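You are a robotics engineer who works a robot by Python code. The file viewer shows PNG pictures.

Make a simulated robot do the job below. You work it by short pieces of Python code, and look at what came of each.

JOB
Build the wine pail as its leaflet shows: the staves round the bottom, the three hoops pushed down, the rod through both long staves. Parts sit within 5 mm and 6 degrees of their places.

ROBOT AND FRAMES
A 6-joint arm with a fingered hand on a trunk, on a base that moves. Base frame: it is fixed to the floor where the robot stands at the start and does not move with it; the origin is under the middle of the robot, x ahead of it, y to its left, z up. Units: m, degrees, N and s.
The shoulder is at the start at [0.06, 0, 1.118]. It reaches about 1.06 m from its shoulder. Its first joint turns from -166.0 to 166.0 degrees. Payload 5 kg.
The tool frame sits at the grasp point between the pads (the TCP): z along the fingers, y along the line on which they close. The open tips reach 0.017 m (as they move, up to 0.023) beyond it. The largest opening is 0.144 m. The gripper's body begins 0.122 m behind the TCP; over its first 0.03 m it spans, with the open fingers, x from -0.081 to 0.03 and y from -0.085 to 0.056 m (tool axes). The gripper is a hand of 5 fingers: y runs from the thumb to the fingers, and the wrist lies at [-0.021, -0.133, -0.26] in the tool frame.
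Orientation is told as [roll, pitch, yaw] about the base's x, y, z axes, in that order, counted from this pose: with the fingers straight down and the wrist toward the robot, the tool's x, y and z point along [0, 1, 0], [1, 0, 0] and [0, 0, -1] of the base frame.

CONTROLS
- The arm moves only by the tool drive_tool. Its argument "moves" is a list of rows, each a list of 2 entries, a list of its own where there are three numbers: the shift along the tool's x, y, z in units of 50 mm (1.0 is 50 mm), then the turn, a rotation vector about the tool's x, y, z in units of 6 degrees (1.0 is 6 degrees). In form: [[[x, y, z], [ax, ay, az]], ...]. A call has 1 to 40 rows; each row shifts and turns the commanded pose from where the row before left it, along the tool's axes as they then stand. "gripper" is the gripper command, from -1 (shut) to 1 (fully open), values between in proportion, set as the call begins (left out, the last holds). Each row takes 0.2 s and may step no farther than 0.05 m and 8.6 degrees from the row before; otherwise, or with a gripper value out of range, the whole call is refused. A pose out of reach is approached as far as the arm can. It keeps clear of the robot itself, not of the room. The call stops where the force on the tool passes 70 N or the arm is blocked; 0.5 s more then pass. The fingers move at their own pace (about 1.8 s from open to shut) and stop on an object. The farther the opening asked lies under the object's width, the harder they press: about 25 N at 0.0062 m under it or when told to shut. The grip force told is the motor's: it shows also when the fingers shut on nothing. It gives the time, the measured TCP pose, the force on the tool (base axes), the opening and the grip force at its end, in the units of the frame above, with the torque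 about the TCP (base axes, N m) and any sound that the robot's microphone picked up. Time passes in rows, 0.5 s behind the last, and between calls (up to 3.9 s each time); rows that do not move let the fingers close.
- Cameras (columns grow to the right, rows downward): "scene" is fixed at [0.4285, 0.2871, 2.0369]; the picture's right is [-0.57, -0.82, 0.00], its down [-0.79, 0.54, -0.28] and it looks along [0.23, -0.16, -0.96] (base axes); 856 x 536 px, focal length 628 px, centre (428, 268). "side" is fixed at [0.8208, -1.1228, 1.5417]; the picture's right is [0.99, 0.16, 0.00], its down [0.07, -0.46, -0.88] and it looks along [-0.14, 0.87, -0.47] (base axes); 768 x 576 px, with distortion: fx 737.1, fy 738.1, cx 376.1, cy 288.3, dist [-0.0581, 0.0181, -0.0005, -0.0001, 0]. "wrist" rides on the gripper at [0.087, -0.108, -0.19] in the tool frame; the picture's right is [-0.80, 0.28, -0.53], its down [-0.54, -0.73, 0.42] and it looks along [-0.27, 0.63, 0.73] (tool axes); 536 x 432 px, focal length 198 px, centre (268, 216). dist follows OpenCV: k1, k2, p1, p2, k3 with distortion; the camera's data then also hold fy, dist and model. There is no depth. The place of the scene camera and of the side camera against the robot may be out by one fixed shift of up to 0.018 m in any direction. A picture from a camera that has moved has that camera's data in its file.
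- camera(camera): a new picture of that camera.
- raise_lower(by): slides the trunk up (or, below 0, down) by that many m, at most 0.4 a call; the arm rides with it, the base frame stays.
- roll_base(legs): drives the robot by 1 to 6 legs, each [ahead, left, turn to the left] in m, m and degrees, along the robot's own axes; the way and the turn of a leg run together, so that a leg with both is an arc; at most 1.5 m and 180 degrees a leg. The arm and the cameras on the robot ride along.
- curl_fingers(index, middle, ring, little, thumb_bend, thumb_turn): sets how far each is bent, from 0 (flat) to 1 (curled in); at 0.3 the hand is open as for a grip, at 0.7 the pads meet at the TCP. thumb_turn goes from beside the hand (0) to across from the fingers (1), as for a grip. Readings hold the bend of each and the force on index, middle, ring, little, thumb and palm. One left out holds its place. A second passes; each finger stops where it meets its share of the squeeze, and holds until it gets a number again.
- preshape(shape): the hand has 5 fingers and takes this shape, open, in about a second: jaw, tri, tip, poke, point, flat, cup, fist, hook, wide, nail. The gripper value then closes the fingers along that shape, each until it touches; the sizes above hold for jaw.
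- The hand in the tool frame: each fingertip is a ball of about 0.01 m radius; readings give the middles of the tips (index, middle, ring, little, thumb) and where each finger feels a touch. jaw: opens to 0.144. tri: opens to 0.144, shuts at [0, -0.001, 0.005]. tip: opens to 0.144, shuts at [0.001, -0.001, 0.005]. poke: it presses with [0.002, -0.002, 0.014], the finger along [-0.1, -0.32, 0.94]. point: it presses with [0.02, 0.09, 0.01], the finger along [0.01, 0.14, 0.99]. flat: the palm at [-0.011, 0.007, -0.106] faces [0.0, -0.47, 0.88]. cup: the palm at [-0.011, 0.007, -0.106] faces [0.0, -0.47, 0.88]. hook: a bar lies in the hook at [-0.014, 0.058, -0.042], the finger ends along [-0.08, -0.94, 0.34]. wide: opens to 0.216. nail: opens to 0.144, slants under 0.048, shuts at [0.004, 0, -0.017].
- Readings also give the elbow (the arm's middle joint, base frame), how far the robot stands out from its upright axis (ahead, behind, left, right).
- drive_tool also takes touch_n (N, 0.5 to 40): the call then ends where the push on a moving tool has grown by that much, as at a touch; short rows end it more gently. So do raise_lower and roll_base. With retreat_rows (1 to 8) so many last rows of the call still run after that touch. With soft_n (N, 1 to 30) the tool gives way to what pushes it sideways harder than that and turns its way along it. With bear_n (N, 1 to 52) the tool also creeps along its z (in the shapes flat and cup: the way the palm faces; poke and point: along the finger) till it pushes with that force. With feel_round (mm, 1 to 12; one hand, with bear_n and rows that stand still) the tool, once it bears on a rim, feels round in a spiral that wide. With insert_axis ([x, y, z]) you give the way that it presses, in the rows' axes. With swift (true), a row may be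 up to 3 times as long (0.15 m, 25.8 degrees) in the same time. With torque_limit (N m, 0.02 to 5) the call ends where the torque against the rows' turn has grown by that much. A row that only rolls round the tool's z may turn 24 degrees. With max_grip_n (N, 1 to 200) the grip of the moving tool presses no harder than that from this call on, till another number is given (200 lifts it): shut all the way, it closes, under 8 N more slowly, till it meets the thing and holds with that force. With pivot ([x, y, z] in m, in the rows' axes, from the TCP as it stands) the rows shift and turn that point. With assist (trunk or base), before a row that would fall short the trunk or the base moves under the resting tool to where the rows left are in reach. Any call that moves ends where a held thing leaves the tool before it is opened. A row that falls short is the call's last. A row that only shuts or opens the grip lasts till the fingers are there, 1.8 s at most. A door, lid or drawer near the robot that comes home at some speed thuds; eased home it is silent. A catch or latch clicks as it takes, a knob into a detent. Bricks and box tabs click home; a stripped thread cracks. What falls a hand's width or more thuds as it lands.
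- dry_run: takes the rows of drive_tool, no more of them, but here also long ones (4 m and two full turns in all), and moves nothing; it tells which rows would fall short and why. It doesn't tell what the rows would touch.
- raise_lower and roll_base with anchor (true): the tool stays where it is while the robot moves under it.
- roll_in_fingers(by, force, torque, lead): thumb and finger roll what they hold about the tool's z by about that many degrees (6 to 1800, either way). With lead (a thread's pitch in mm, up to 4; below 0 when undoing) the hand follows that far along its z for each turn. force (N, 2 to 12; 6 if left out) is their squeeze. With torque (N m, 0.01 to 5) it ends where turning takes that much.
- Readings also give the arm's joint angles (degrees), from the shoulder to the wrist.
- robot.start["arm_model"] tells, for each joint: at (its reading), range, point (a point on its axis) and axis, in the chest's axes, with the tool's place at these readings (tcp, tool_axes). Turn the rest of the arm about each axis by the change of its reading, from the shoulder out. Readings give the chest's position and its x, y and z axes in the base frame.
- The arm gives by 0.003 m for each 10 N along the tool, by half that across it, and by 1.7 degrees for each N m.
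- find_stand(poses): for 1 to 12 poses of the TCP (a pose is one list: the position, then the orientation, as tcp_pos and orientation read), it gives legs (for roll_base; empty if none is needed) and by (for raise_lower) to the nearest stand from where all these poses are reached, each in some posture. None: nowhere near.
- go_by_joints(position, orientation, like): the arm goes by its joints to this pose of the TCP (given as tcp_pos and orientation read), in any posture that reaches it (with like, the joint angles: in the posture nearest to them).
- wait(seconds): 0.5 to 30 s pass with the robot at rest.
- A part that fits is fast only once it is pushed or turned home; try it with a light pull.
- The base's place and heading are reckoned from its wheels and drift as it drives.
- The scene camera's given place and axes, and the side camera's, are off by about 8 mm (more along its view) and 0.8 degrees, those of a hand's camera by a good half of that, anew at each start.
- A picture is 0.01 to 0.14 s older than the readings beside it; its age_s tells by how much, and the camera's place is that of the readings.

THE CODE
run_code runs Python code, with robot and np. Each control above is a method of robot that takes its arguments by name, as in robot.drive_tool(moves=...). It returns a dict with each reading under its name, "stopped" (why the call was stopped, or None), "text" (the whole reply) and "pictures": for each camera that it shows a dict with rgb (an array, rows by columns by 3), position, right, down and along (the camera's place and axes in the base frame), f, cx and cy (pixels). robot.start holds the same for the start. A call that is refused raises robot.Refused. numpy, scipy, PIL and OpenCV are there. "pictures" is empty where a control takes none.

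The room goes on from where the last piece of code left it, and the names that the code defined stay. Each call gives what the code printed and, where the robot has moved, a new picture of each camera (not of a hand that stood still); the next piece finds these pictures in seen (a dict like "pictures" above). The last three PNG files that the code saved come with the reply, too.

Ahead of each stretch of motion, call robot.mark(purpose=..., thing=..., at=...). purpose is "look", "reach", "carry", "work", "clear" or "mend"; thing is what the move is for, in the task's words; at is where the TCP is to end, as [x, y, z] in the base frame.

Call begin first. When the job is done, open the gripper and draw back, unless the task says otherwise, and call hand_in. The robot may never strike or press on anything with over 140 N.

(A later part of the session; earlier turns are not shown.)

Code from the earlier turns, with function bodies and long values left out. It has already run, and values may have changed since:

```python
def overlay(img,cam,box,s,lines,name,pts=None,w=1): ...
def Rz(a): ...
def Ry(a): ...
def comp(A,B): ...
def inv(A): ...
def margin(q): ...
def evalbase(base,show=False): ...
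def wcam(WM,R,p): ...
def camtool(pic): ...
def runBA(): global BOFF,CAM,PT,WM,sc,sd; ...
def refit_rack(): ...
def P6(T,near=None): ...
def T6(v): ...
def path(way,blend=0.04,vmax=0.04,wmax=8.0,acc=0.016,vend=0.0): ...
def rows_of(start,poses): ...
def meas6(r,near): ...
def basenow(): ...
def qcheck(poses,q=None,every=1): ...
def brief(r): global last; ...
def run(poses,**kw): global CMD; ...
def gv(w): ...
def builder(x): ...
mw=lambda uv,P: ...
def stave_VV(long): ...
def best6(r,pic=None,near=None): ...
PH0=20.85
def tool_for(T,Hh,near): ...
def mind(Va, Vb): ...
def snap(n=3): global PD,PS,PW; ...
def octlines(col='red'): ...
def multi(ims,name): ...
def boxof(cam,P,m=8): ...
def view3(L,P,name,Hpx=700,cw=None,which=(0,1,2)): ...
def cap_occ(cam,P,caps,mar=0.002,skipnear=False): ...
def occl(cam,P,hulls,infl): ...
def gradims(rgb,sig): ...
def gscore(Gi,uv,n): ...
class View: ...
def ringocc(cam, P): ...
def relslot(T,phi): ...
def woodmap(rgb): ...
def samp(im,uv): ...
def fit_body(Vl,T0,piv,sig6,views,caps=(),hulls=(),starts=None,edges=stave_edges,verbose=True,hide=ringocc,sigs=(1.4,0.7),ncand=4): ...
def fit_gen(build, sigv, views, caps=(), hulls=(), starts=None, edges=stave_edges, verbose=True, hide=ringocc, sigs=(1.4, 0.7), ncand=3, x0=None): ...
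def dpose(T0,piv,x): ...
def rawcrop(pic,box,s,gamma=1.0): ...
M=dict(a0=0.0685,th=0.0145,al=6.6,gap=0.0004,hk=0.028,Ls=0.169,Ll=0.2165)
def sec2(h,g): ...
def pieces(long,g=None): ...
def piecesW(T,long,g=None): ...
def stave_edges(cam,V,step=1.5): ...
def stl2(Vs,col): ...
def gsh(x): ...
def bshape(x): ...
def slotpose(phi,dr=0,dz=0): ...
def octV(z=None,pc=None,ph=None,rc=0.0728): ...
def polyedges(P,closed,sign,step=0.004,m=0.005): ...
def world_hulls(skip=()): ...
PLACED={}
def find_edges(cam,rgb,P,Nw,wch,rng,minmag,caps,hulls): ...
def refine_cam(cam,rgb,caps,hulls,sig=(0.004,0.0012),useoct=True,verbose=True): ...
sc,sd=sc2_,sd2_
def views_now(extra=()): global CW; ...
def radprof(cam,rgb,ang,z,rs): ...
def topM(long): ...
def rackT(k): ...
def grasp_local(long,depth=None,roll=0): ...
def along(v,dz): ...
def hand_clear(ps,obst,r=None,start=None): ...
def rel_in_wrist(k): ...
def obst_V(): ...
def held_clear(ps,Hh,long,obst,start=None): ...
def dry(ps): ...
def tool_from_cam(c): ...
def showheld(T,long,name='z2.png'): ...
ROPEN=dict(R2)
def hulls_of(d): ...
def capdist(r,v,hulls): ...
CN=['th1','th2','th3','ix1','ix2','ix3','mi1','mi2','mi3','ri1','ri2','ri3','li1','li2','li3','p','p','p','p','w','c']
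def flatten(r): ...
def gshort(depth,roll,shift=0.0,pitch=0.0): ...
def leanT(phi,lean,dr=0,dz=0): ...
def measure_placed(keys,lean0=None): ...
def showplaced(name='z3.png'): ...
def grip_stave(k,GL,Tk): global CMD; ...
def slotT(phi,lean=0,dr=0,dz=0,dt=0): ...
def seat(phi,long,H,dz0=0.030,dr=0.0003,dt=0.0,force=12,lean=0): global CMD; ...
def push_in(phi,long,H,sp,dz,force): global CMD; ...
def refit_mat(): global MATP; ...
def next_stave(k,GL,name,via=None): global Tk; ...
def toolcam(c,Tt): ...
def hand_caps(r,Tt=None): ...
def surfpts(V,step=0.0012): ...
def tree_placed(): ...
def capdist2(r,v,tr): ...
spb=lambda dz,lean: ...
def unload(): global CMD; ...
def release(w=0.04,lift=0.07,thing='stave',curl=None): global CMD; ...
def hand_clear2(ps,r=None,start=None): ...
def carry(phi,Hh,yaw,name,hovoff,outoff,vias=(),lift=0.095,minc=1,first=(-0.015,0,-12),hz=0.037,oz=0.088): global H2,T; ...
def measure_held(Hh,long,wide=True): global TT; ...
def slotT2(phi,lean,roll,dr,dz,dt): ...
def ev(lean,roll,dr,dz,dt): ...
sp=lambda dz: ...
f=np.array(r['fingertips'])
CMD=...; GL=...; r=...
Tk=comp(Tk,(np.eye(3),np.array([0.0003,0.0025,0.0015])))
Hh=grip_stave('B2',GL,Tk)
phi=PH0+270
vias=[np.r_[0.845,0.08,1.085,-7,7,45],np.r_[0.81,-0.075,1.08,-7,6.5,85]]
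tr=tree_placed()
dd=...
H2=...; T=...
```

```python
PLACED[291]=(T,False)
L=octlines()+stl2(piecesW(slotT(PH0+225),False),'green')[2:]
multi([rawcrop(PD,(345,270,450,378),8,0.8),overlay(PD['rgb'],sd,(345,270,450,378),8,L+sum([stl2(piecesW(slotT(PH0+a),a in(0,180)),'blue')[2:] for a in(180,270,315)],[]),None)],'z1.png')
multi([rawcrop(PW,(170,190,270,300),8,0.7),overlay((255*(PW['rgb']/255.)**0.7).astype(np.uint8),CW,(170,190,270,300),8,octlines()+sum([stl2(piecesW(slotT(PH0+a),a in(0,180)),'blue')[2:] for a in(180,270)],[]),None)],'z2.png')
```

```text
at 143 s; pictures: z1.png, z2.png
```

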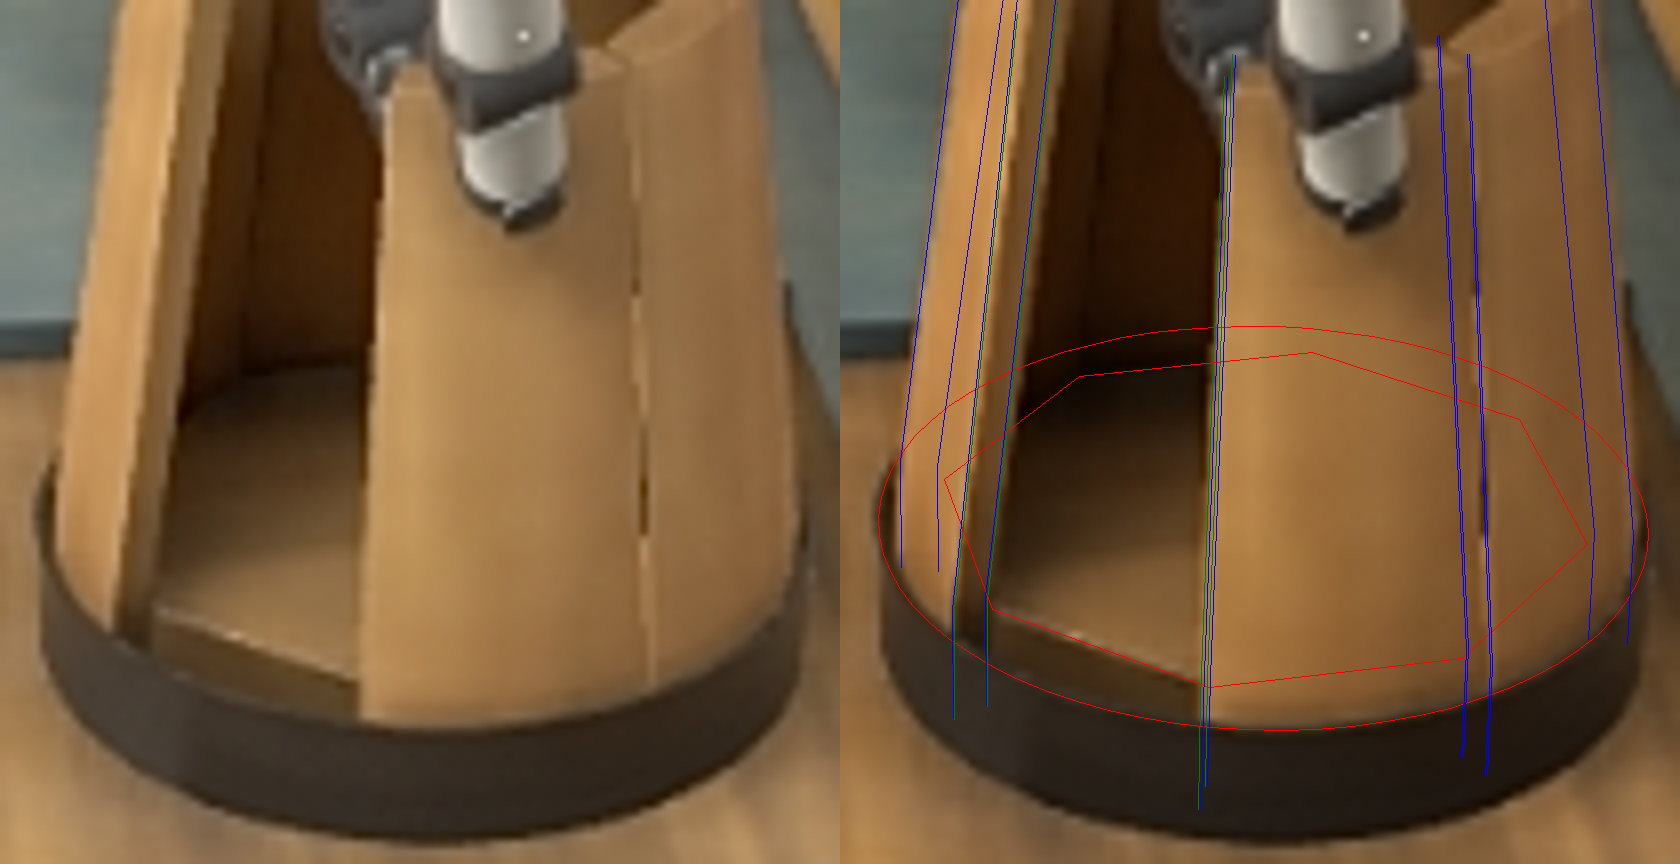

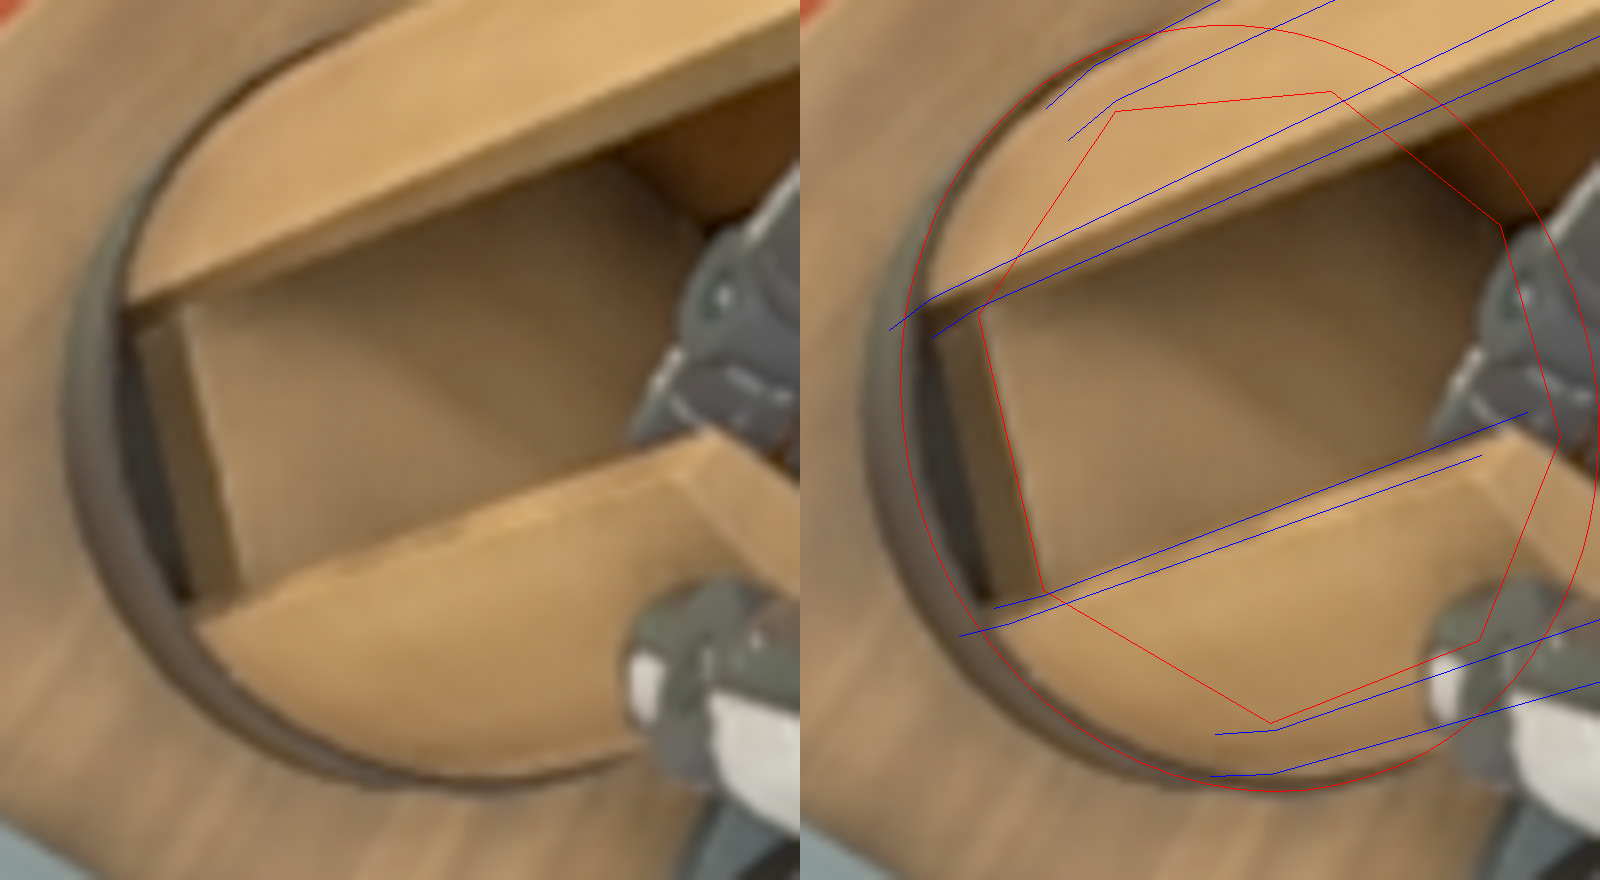

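```python
ty=Rz(phi+180)@np.array([0,1,0.])
run(np.array([CMD+np.r_[0,0,0.0066,0,0,0],CMD+np.r_[-ty*0.0008+[0,0,0.0075],0.25,0,0]]))
PLACED[291]=(slotT(phi,0.0,0.0005,0,0.0005),False)
release(w=0.034,lift=0.10,thing='fifth short stave')
GL=gshort(0.009,0,-0.0005); k='F3'
g=P6(comp(rackT(k),GL),16); ax=rackT(k)[0]@Ry(M['al'])@np.array([0,0,1.])
pre=g+np.r_[ax*0.025,0,0,0]; hi=g+np.r_[ax*0.075,0,0,0]
ps=path([CMD,np.r_[0.75,0.14,1.10,-3,7,55],hi,pre],blend=[0.15,0.04]); qcheck(ps)
d=hand_clear2(ps)
if d.min()>4 and dry(ps):
    robot.mark(purpose='reach',thing='last short stave',at=list(g[:3]))
    r=run(ps); snap(); measure_placed([291,336,201]); showplaced()
    Tk=rel_in_wrist(k); view3(stl2(piecesW(Tk,False),'blue'),np.concatenate(piecesW(Tk,False)),'z2.png',400,None,(2,))
```

```text
t 144.2 stop None | tcp [0.7188, -0.0584, 0.9837] [-8.6, 5.1, 110.1] | F [-0.4, 0.2, -1.5] T [0.01, 0.07, -0.02] | w 0.0099 grip 25.2 [12.0, 11.1, 0.0, 0.0, 22.7, 0.0] | q [15.0, 21.0, 0.0, 100.0, 5.0, 89.4, -167.3]
   touch : [[0.0119, 0.0039, 0.0041], [-0.012, 0.0037, 0.0052], None, None, [-0.0004, -0.0101, 0.0041]]
   joints allow a turn about the tool's z of : [110.0, 0.0]
  meas-cmd [ 0.2 -1.   0.6 -0.3 -0.1  0.2]
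t 147.2 stop None | tcp [0.7147, -0.0483, 1.0839] [-8.8, 5.3, 110.0] | F [0.0, 0.2, -0.3] T [-0.02, 0.0, -0.02] | w 0.0356 grip 0.1 [0.0, 0.0, 0.1, 0.1, 0.1, 0.0] | q [14.1, 14.7, 0.0, 94.0, -1.5, 102.7, -166.0]
   joints allow a turn about the tool's z of : [100.0, 0.0]
  meas-cmd [-1.2  2.4  0.5 -0.2  0.2 -0.1]
q min [ -34.    7.    0.   84.  -25.   46. -163.] max [ 14.  27.   0. 101.  12. 102.  14.] maxstep [ 5.  4.  0.  5.  7.  7. 16.] err 0.0
hand [ 37  33  31  32  40  41  48  66  92 111  83  62  54  38  19  13] th1
t 150.8 stop None | tcp [0.7945, 0.347, 1.0141] [-0.3, 7.7, 15.8] | F [0.4, 0.1, -0.4] T [0.0, 0.0, -0.02] | w 0.0356 grip 0.1 [0.0, 0.1, 0.0, 0.1, 0.0, 0.1] | q [-34.2, 26.5, 0.0, 86.6, -26.3, 46.2, 15.0]
   joints allow a turn about the tool's z of : [80.0, -100.0]
  meas-cmd [-0.4  2.2 -0.8 -0.3 -0.3 -0.1]
cam [-0.08  0.05 -0.04] [-0.2  1.8 -0.1] [(40, -0.18, 0.22)]
placed 291 [ 0.01  1.31 -1.04  0.28  0.18  0.57]
placed 336 [-2.61  0.64 -1.7   0.07  0.58 -0.16]
placed 201 [ 0.17 -0.13 -0.17  0.14  0.69  1.05]
fit [-0.53 -3.37 -0.01 -0.08  0.35 -0.1 ] [-146.3, -146.1] -140.9 [16, 100]
at 151 s; pictures: scene, wrist, side, z3.png, z2.png
```

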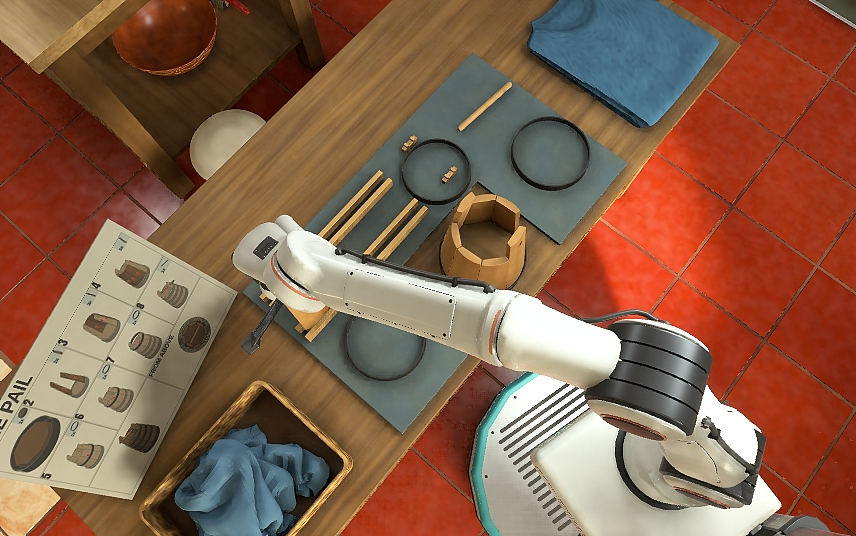

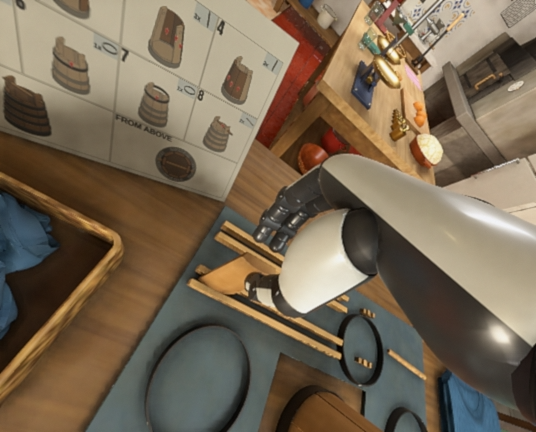

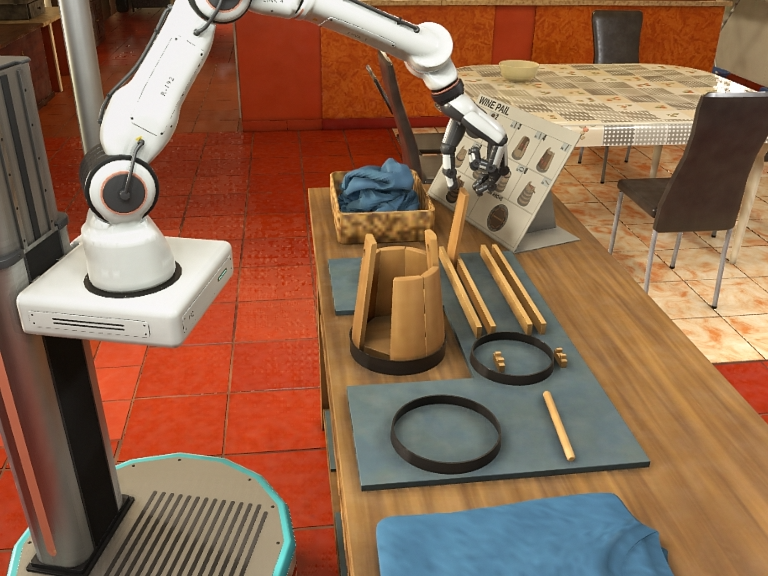

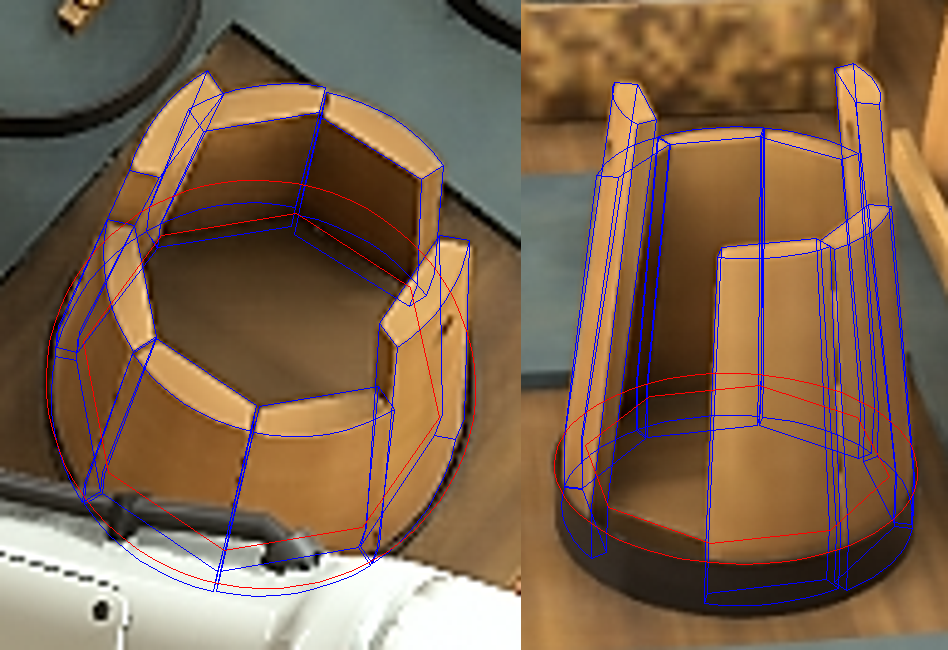

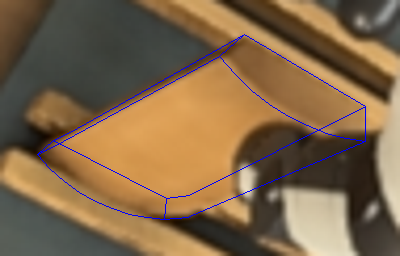

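```python
LEAFW=(dict(PW),CW)
PLACED[336]=(slotT(PH0+315,0.2,0.0008,0,0.0005),False)
Tk=comp(Tk,(np.eye(3),np.array([0.0003,0.002,0.0015])))
Hh=grip_stave('F3',GL,Tk); phi=PH0+225; LEAN=-0.6
vias=[np.r_[0.60,0.11,1.085,0,7,35],np.r_[0.575,-0.06,1.085,0,6.5,52]]
print(carry(phi,Hh,66,'last short stave',(0.014,-0.002),(0.035,0.0),vias=vias,first=(-0.02,-0.015,3),hz=0.066,oz=0.095,lift=0.09))
```

```text
t 151.8 stop None | tcp [0.7931, 0.3436, 0.9905] [0.1, 8.2, 15.9] | F [0.6, 0.7, -0.8] T [0.0, 0.02, -0.03] | w 0.0356 grip 0.0 [0.0, 0.1, 0.0, 0.0, 0.1, 0.1] | q [-33.8, 27.5, 0.0, 88.7, -25.3, 42.8, 16.1]
   joints allow a turn about the tool's z of : [90.0, -100.0]
  meas-cmd [ 1.4  1.1 -1.2  0.2 -0.1  0.1]
t 153.3 stop None | tcp [0.793, 0.3436, 0.9904] [0.0, 8.2, 15.9] | F [0.4, -0.1, 0.4] T [-0.04, -0.04, -0.02] | w 0.012 grip 24.8 [4.7, 7.1, 0.0, 0.1, 11.7, 0.0] | q [-33.8, 27.5, 0.0, 88.7, -25.3, 42.8, 16.2]
   mean force : [-0.02, -0.01, 0.31]
   touch : [[0.0128, 0.0048, 0.0055], [-0.0116, 0.0057, 0.0053], None, None, [0.0002, -0.0098, 0.0043]]
   joints allow a turn about the tool's z of : [90.0, -100.0]
[[0.0126, 0.0126, 0.0047], [-0.012, 0.0128, 0.005], [-0.0346, -0.0103, -0.0808], [-0.0508, -0.0112, -0.0901], [0.0, -0.0177, 0.0046]]
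q min [ -34.  -21.    0.   86.  -25.   45. -122.] max [ 22.  27.   0. 131.  13.  79.  15.] maxstep [ 8.  7.  0.  7.  4.  6. 14.] err 0.0
[184 183 179 169 162 133 103  76  54  46  30  25  22  27  38  38  22  11   5]
hand [244 251 253 240 213 186 162 140 120 104  92  67  47  40  39  35  26   9   3] ix1
t 157.6 stop None | tcp [0.6701, -0.0694, 1.0493] [0.3, 6.1, 65.6] | F [0.4, 0.2, -2.4] T [-0.04, -0.02, -0.01] | w 0.0095 grip 24.7 [10.3, 12.3, 0.0, 0.0, 22.3, 0.0] | q [18.9, 4.1, 0.0, 112.0, 12.7, 77.2, -121.4]
   touch : [[0.0124, 0.0061, 0.0056], [-0.0127, 0.006, 0.0048], None, None, [-0.001, -0.0093, 0.0033]]
   joints allow a turn about the tool's z of : [50.0, -50.0]
  meas-cmd [-0.2 -0.6 -0.8  0.3 -0.  -0.3]
[[0.0118, 0.0135, 0.0042], [-0.013, 0.0115, 0.0048], [-0.0353, -0.0062, -0.0936], [-0.0518, -0.0075, -0.0994], [0.0004, -0.0164, 0.0042]]
cam [ 0.1   0.04 -0.15] [-2.2  0.4 -0.2] [(106, 0.1, 0.19)]
fit [ 0.86 -1.77  1.31  0.8   1.08 -0.38] [-618.6, -618.6, -618.5] -659.3 [29, 47, 35, 86, 170, 115]
[-16.86   0.21  66.76   1.28   0.39  -0.58]
True
at 158 s; pictures: scene, wrist, side, z2.png
```

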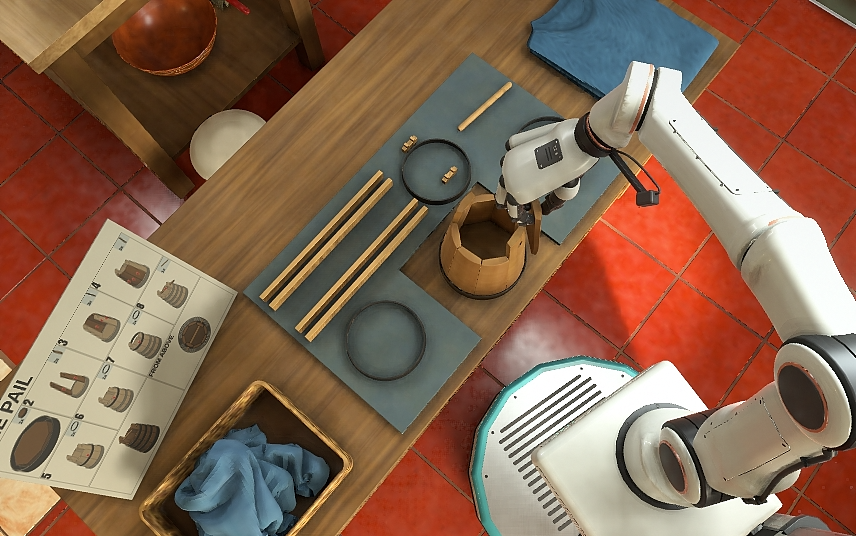

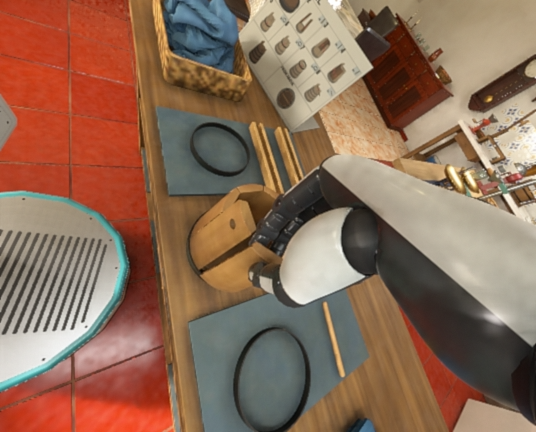

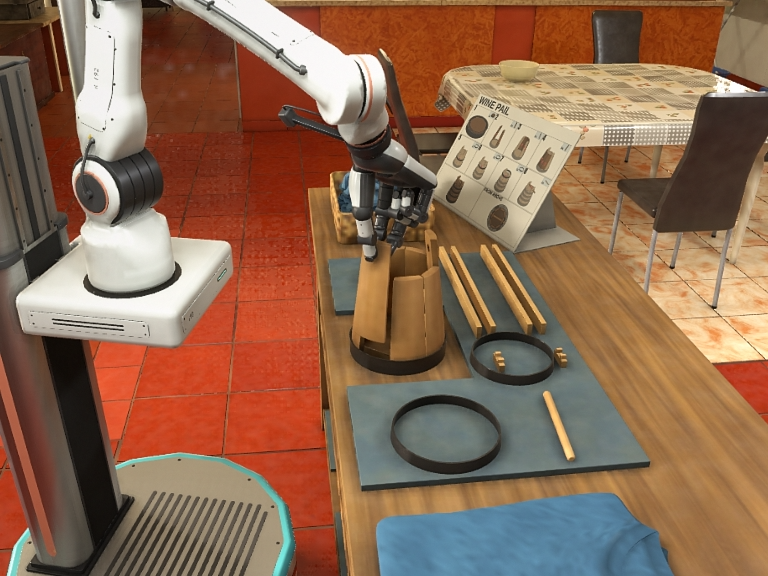

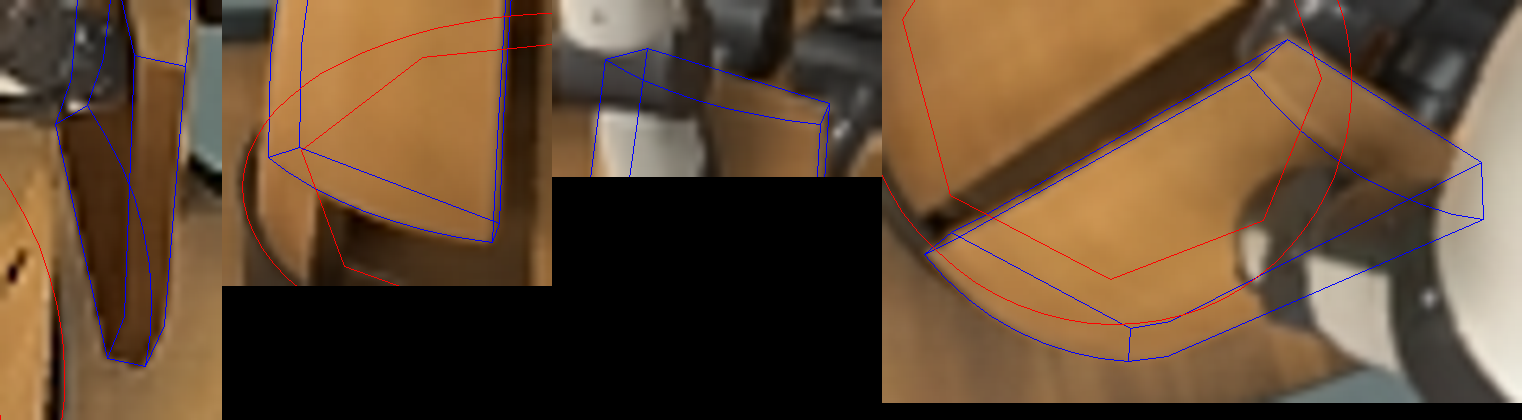

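```python
Ri,pi_=inv(H2); print('tips',(np.array(last['fingertips'])[[0,1,4]]@Ri.T+pi_)-topM(False))
CMD=P6(TT,CMD[5])
W=[CMD]+[tool_for(slotT2(phi,*a),H2,66) for a in [(-1.0,1.0,0.010,0.046,-0.0015),(-0.9,0.4,0.003,0.033,0.0003)]]
ps=path(W,blend=0.008,vmax=0.010,acc=0.007,wmax=3); c=tool_for(slotT(phi,-0.7,0.0,0,0.0006),H2,66)
qcheck(np.r_[ps,[c]]); h=held_clear(np.r_[ps,[c]],H2,False,obst_V()); print(h); d=hand_clear2(np.r_[ps,[(ps[-1]+c)/2,c]])
if h[:-1].min()>=-1 and d.min()>-4:
    r=run(ps,touch_n=6); print(r['fingertips'])
    snap(); T,H2=measure_held(H2,False,False); print(relslot(T,phi))
    T,H2,ok=seat(phi,False,H2,dz0=0.029,lean=-0.7,dr=0.0,dt=0.0006,force=15); print(ok)
    showheld(T,False)
```

```text
tips [[ 0.0064  0.0131 -0.016 ]
 [ 0.0046 -0.0118 -0.0161]
 [-0.0232  0.0015 -0.0129]]
q min [  18.    4.    0.  112.   13.   66. -125.] max [  19.    8.    0.  118.   21.   77. -122.] maxstep [1. 2. 0. 2. 3. 5. 1.] err 0.0
[ 7  4  2  1  1 -1]
hand [ 1 -3 -3 -3 -4 -3 -2] ix1
t 159.5 stop None | tcp [0.6739, -0.0578, 1.0162] [-0.6, 4.9, 66.4] | F [0.2, 0.3, -0.1] T [-0.03, 0.04, -0.03] | w 0.0097 grip 25.2 [10.4, 13.3, 0.1, 0.1, 23.5, 0.0] | q [18.0, 5.8, 0.0, 115.4, 17.6, 71.3, -123.7]
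   touch : [[0.012, 0.005, 0.005], [-0.0128, 0.0053, 0.0049], None, None, [-0.0008, -0.0097, 0.0042]]
   joints allow a turn about the tool's z of : [50.0, -50.0]
  meas-cmd [ 2.5  1.1  0.4 -0.2  0.2  0.2]
[[0.0118, 0.0135, 0.0042], [-0.014, 0.0112, 0.0053], [-0.0353, -0.0062, -0.0936], [-0.0518, -0.0075, -0.0994], [0.0004, -0.0164, 0.0042]]
cam [ 0.07 -0.06 -0.1 ] [-1.7  0.6  0.3] [(101, 0.09, 0.15)]
fit [-0.21  0.02  0.71  0.21  0.   -0.37] [-570.5, -570.1, -569.5] -571.8 [5, 46, 35, 77, 164, 116]
[-2.93  0.04 33.14  0.45 -0.78 -0.22]
t 160.1 stop None | tcp [0.6721, -0.0541, 1.0109] [-1.0, 5.0, 66.4] | F [0.6, -0.6, -0.4] T [0.02, -0.02, 0.0] | w 0.0097 grip 25.1 [10.4, 13.2, 0.1, 0.1, 23.4, 0.0] | q [17.4, 5.5, 0.0, 116.3, 18.3, 69.9, -123.4]
   touch : [[0.0119, 0.0059, 0.0041], [-0.0133, 0.005, 0.0051], None, None, [-0.0018, -0.0097, 0.0042]]
   joints allow a turn about the tool's z of : [50.0, -50.0]
  meas-cmd [ 0.4  0.9 -0.2  0.   0.1 -0.1]
cam [ 0.05  0.02 -0.02] [-2.5  0.4  0.3] [(100, 0.07, 0.15)]
fit [-0.43 -0.16  0.13  0.2   0.04 -1.32] [-429.5, -428.9, -424.5] -434.5 [4, 46, 30, 52, 163, 78]
before entry [-0.36  1.45 29.62  0.22 -0.53 -1.53]
t 163.1 stop stopped in row 11: the force on the tool changed by as much as was asked; the commanded pose now lies on the row's line, as far along as the tool got | tcp [0.6742, -0.0548, 0.9802] [-1.4, 4.6, 67.9] | F [0.3, 0.6, 1.3] T [-0.04, 0.03, -0.02] | w 0.0094 grip 25.3 [9.2, 14.7, 0.0, 0.0, 24.1, 0.1] | q [17.6, 8.4, 0.0, 117.6, 21.2, 66.8, -127.2]
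   touch : [[0.0137, 0.0042, 0.0048], [-0.0105, 0.0048, 0.0038], None, None, [-0.0003, -0.0106, 0.0039]]
   joints allow a turn about the tool's z of : [50.0, -50.0]
   stopped in row 11 : the force on the tool changed by as much as was asked; the commanded pose now lies on the row's line, as far along as the tool got
cam [ 0.2   0.11 -0.1 ] [-2.4  0.1 -0.9] [(92, 0.1, 0.16)]
fit [ 1.04 -1.39 -0.89  0.23  1.06 -1.06] [-246.8, -246.7, -246.7] -250.4 [45, 110, 116]
after [-1.13 -1.22 -1.17  0.23  0.21 -1.01]
True
at 163 s; pictures: scene, wrist, side, z2.png
```

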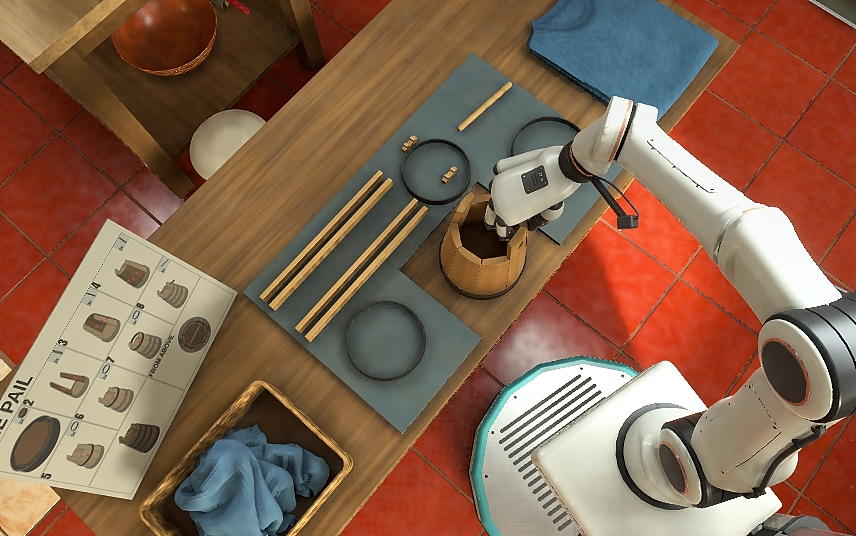

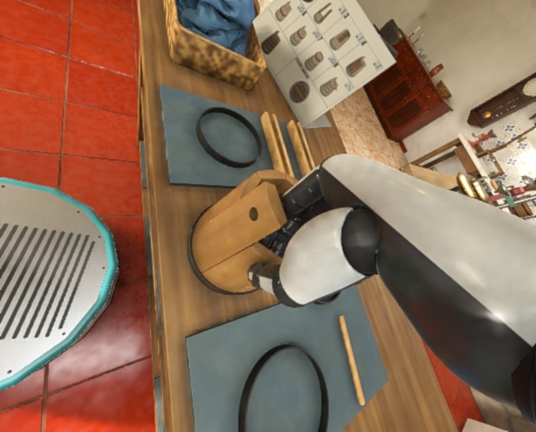

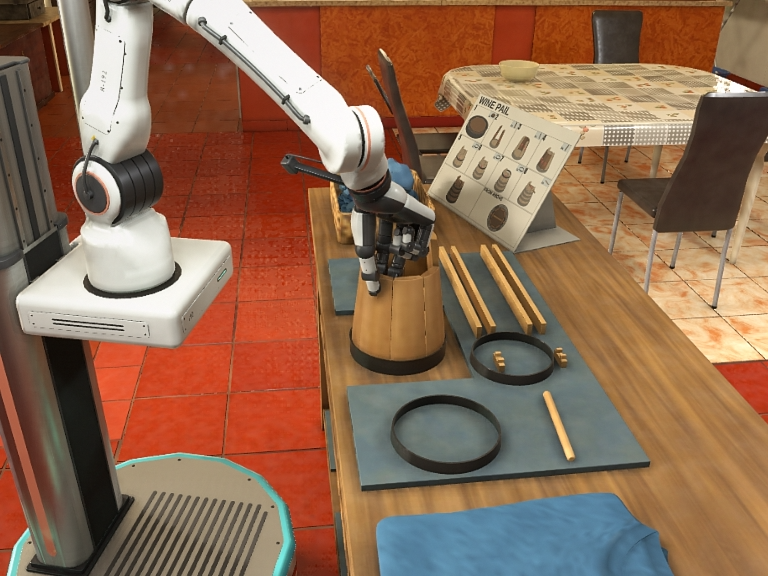

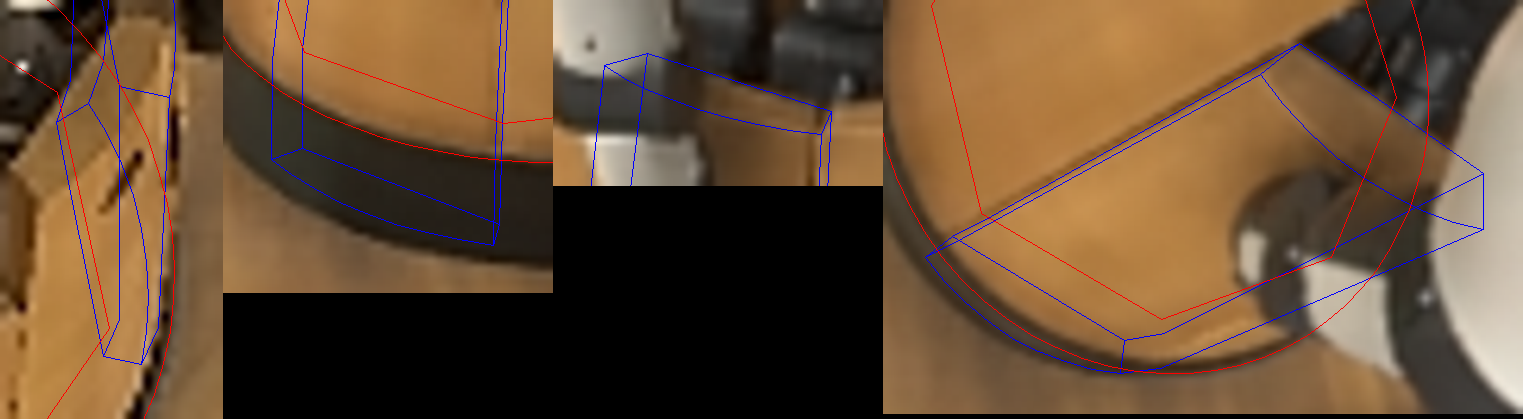

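View /workdir/runs/start0/leafr.png

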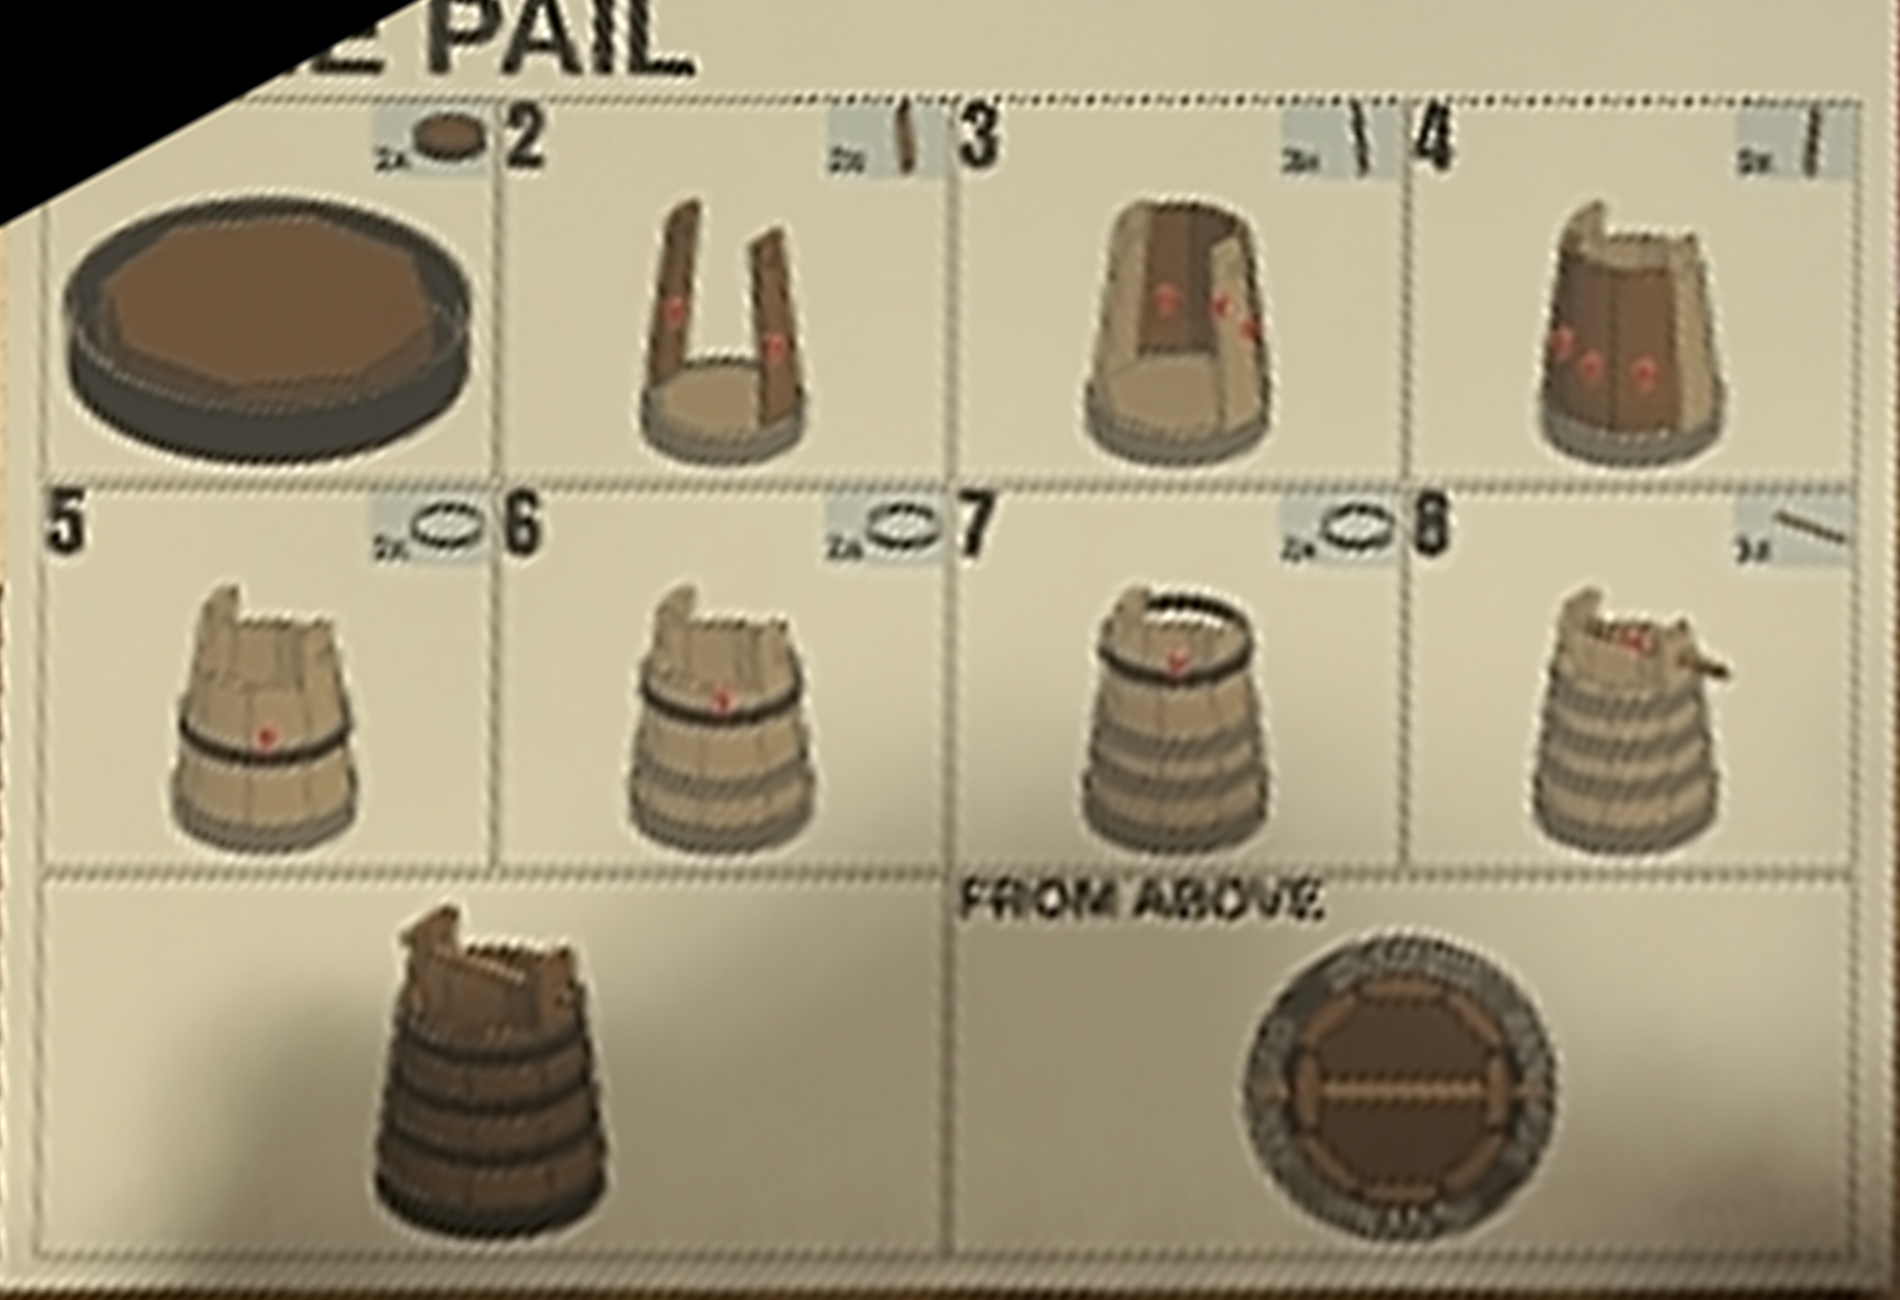

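```python
print(phi)
PLACED[246]=(slotT(phi,0.2,0.0005),False)
r=release(w=0.034,lift=0.10,thing='last short stave')
snap()
```

```text
245.85
t 166.5 stop None | tcp [0.6751, -0.0462, 1.0804] [-1.3, 4.7, 68.0] | F [-0.2, 0.4, -0.1] T [0.0, -0.04, -0.01] | w 0.0343 grip 0.0 [0.0, 0.0, 0.1, 0.0, 0.0, 0.1] | q [16.5, 1.8, 0.0, 110.4, 12.5, 79.7, -121.4]
   joints allow a turn about the tool's z of : [60.0, -50.0]
  meas-cmd [-2.5  1.1  0.5  0.1  0.1  0.1]
at 166 s; pictures: scene, wrist, side
```

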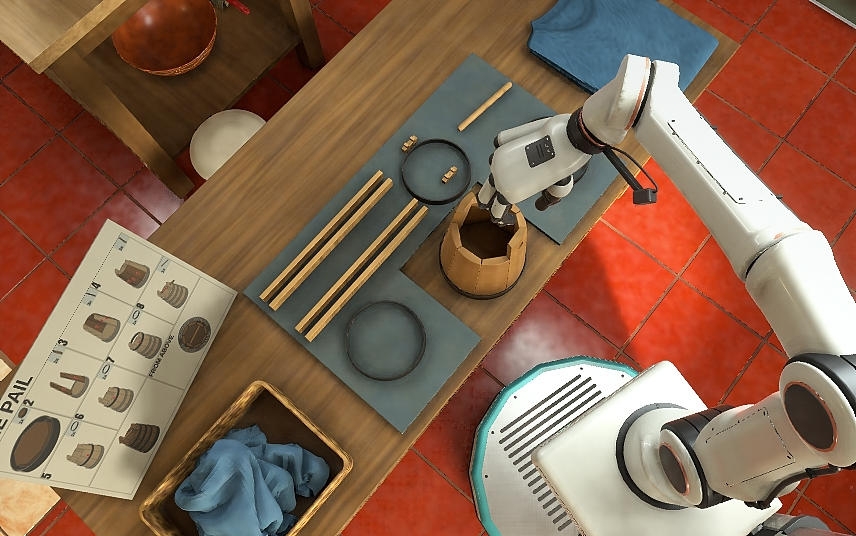

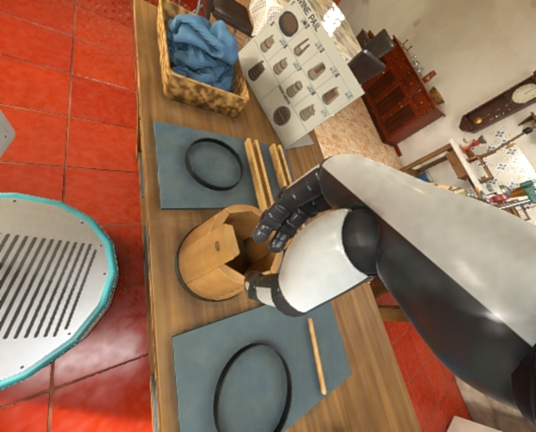

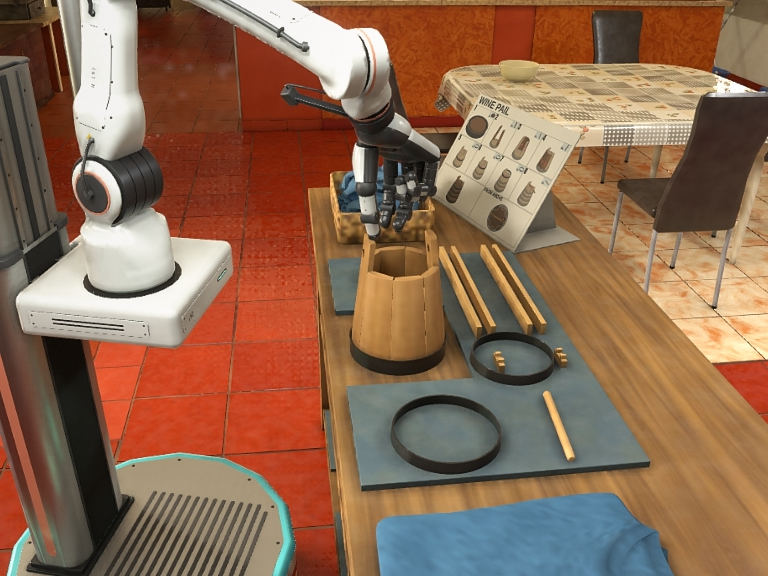

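```python
snap(6)
multi([rawcrop(PD,(335,215,465,385),6),rawcrop(PS,(425,175,545,310),7),rawcrop(PW,(165,190,295,315),7)],'z1.png')
multi([rawcrop(PD,(380,385,510,480),7,0.6),rawcrop(PD,(460,320,580,395),7,0.6)],'z2.png')
multi([rawcrop(PS,(335,290,435,390),8,0.6),rawcrop(PS,(390,125,480,215),8,0.6)],'z3.png')
```

```text
at 166 s; pictures: z2.png, z3.png
```

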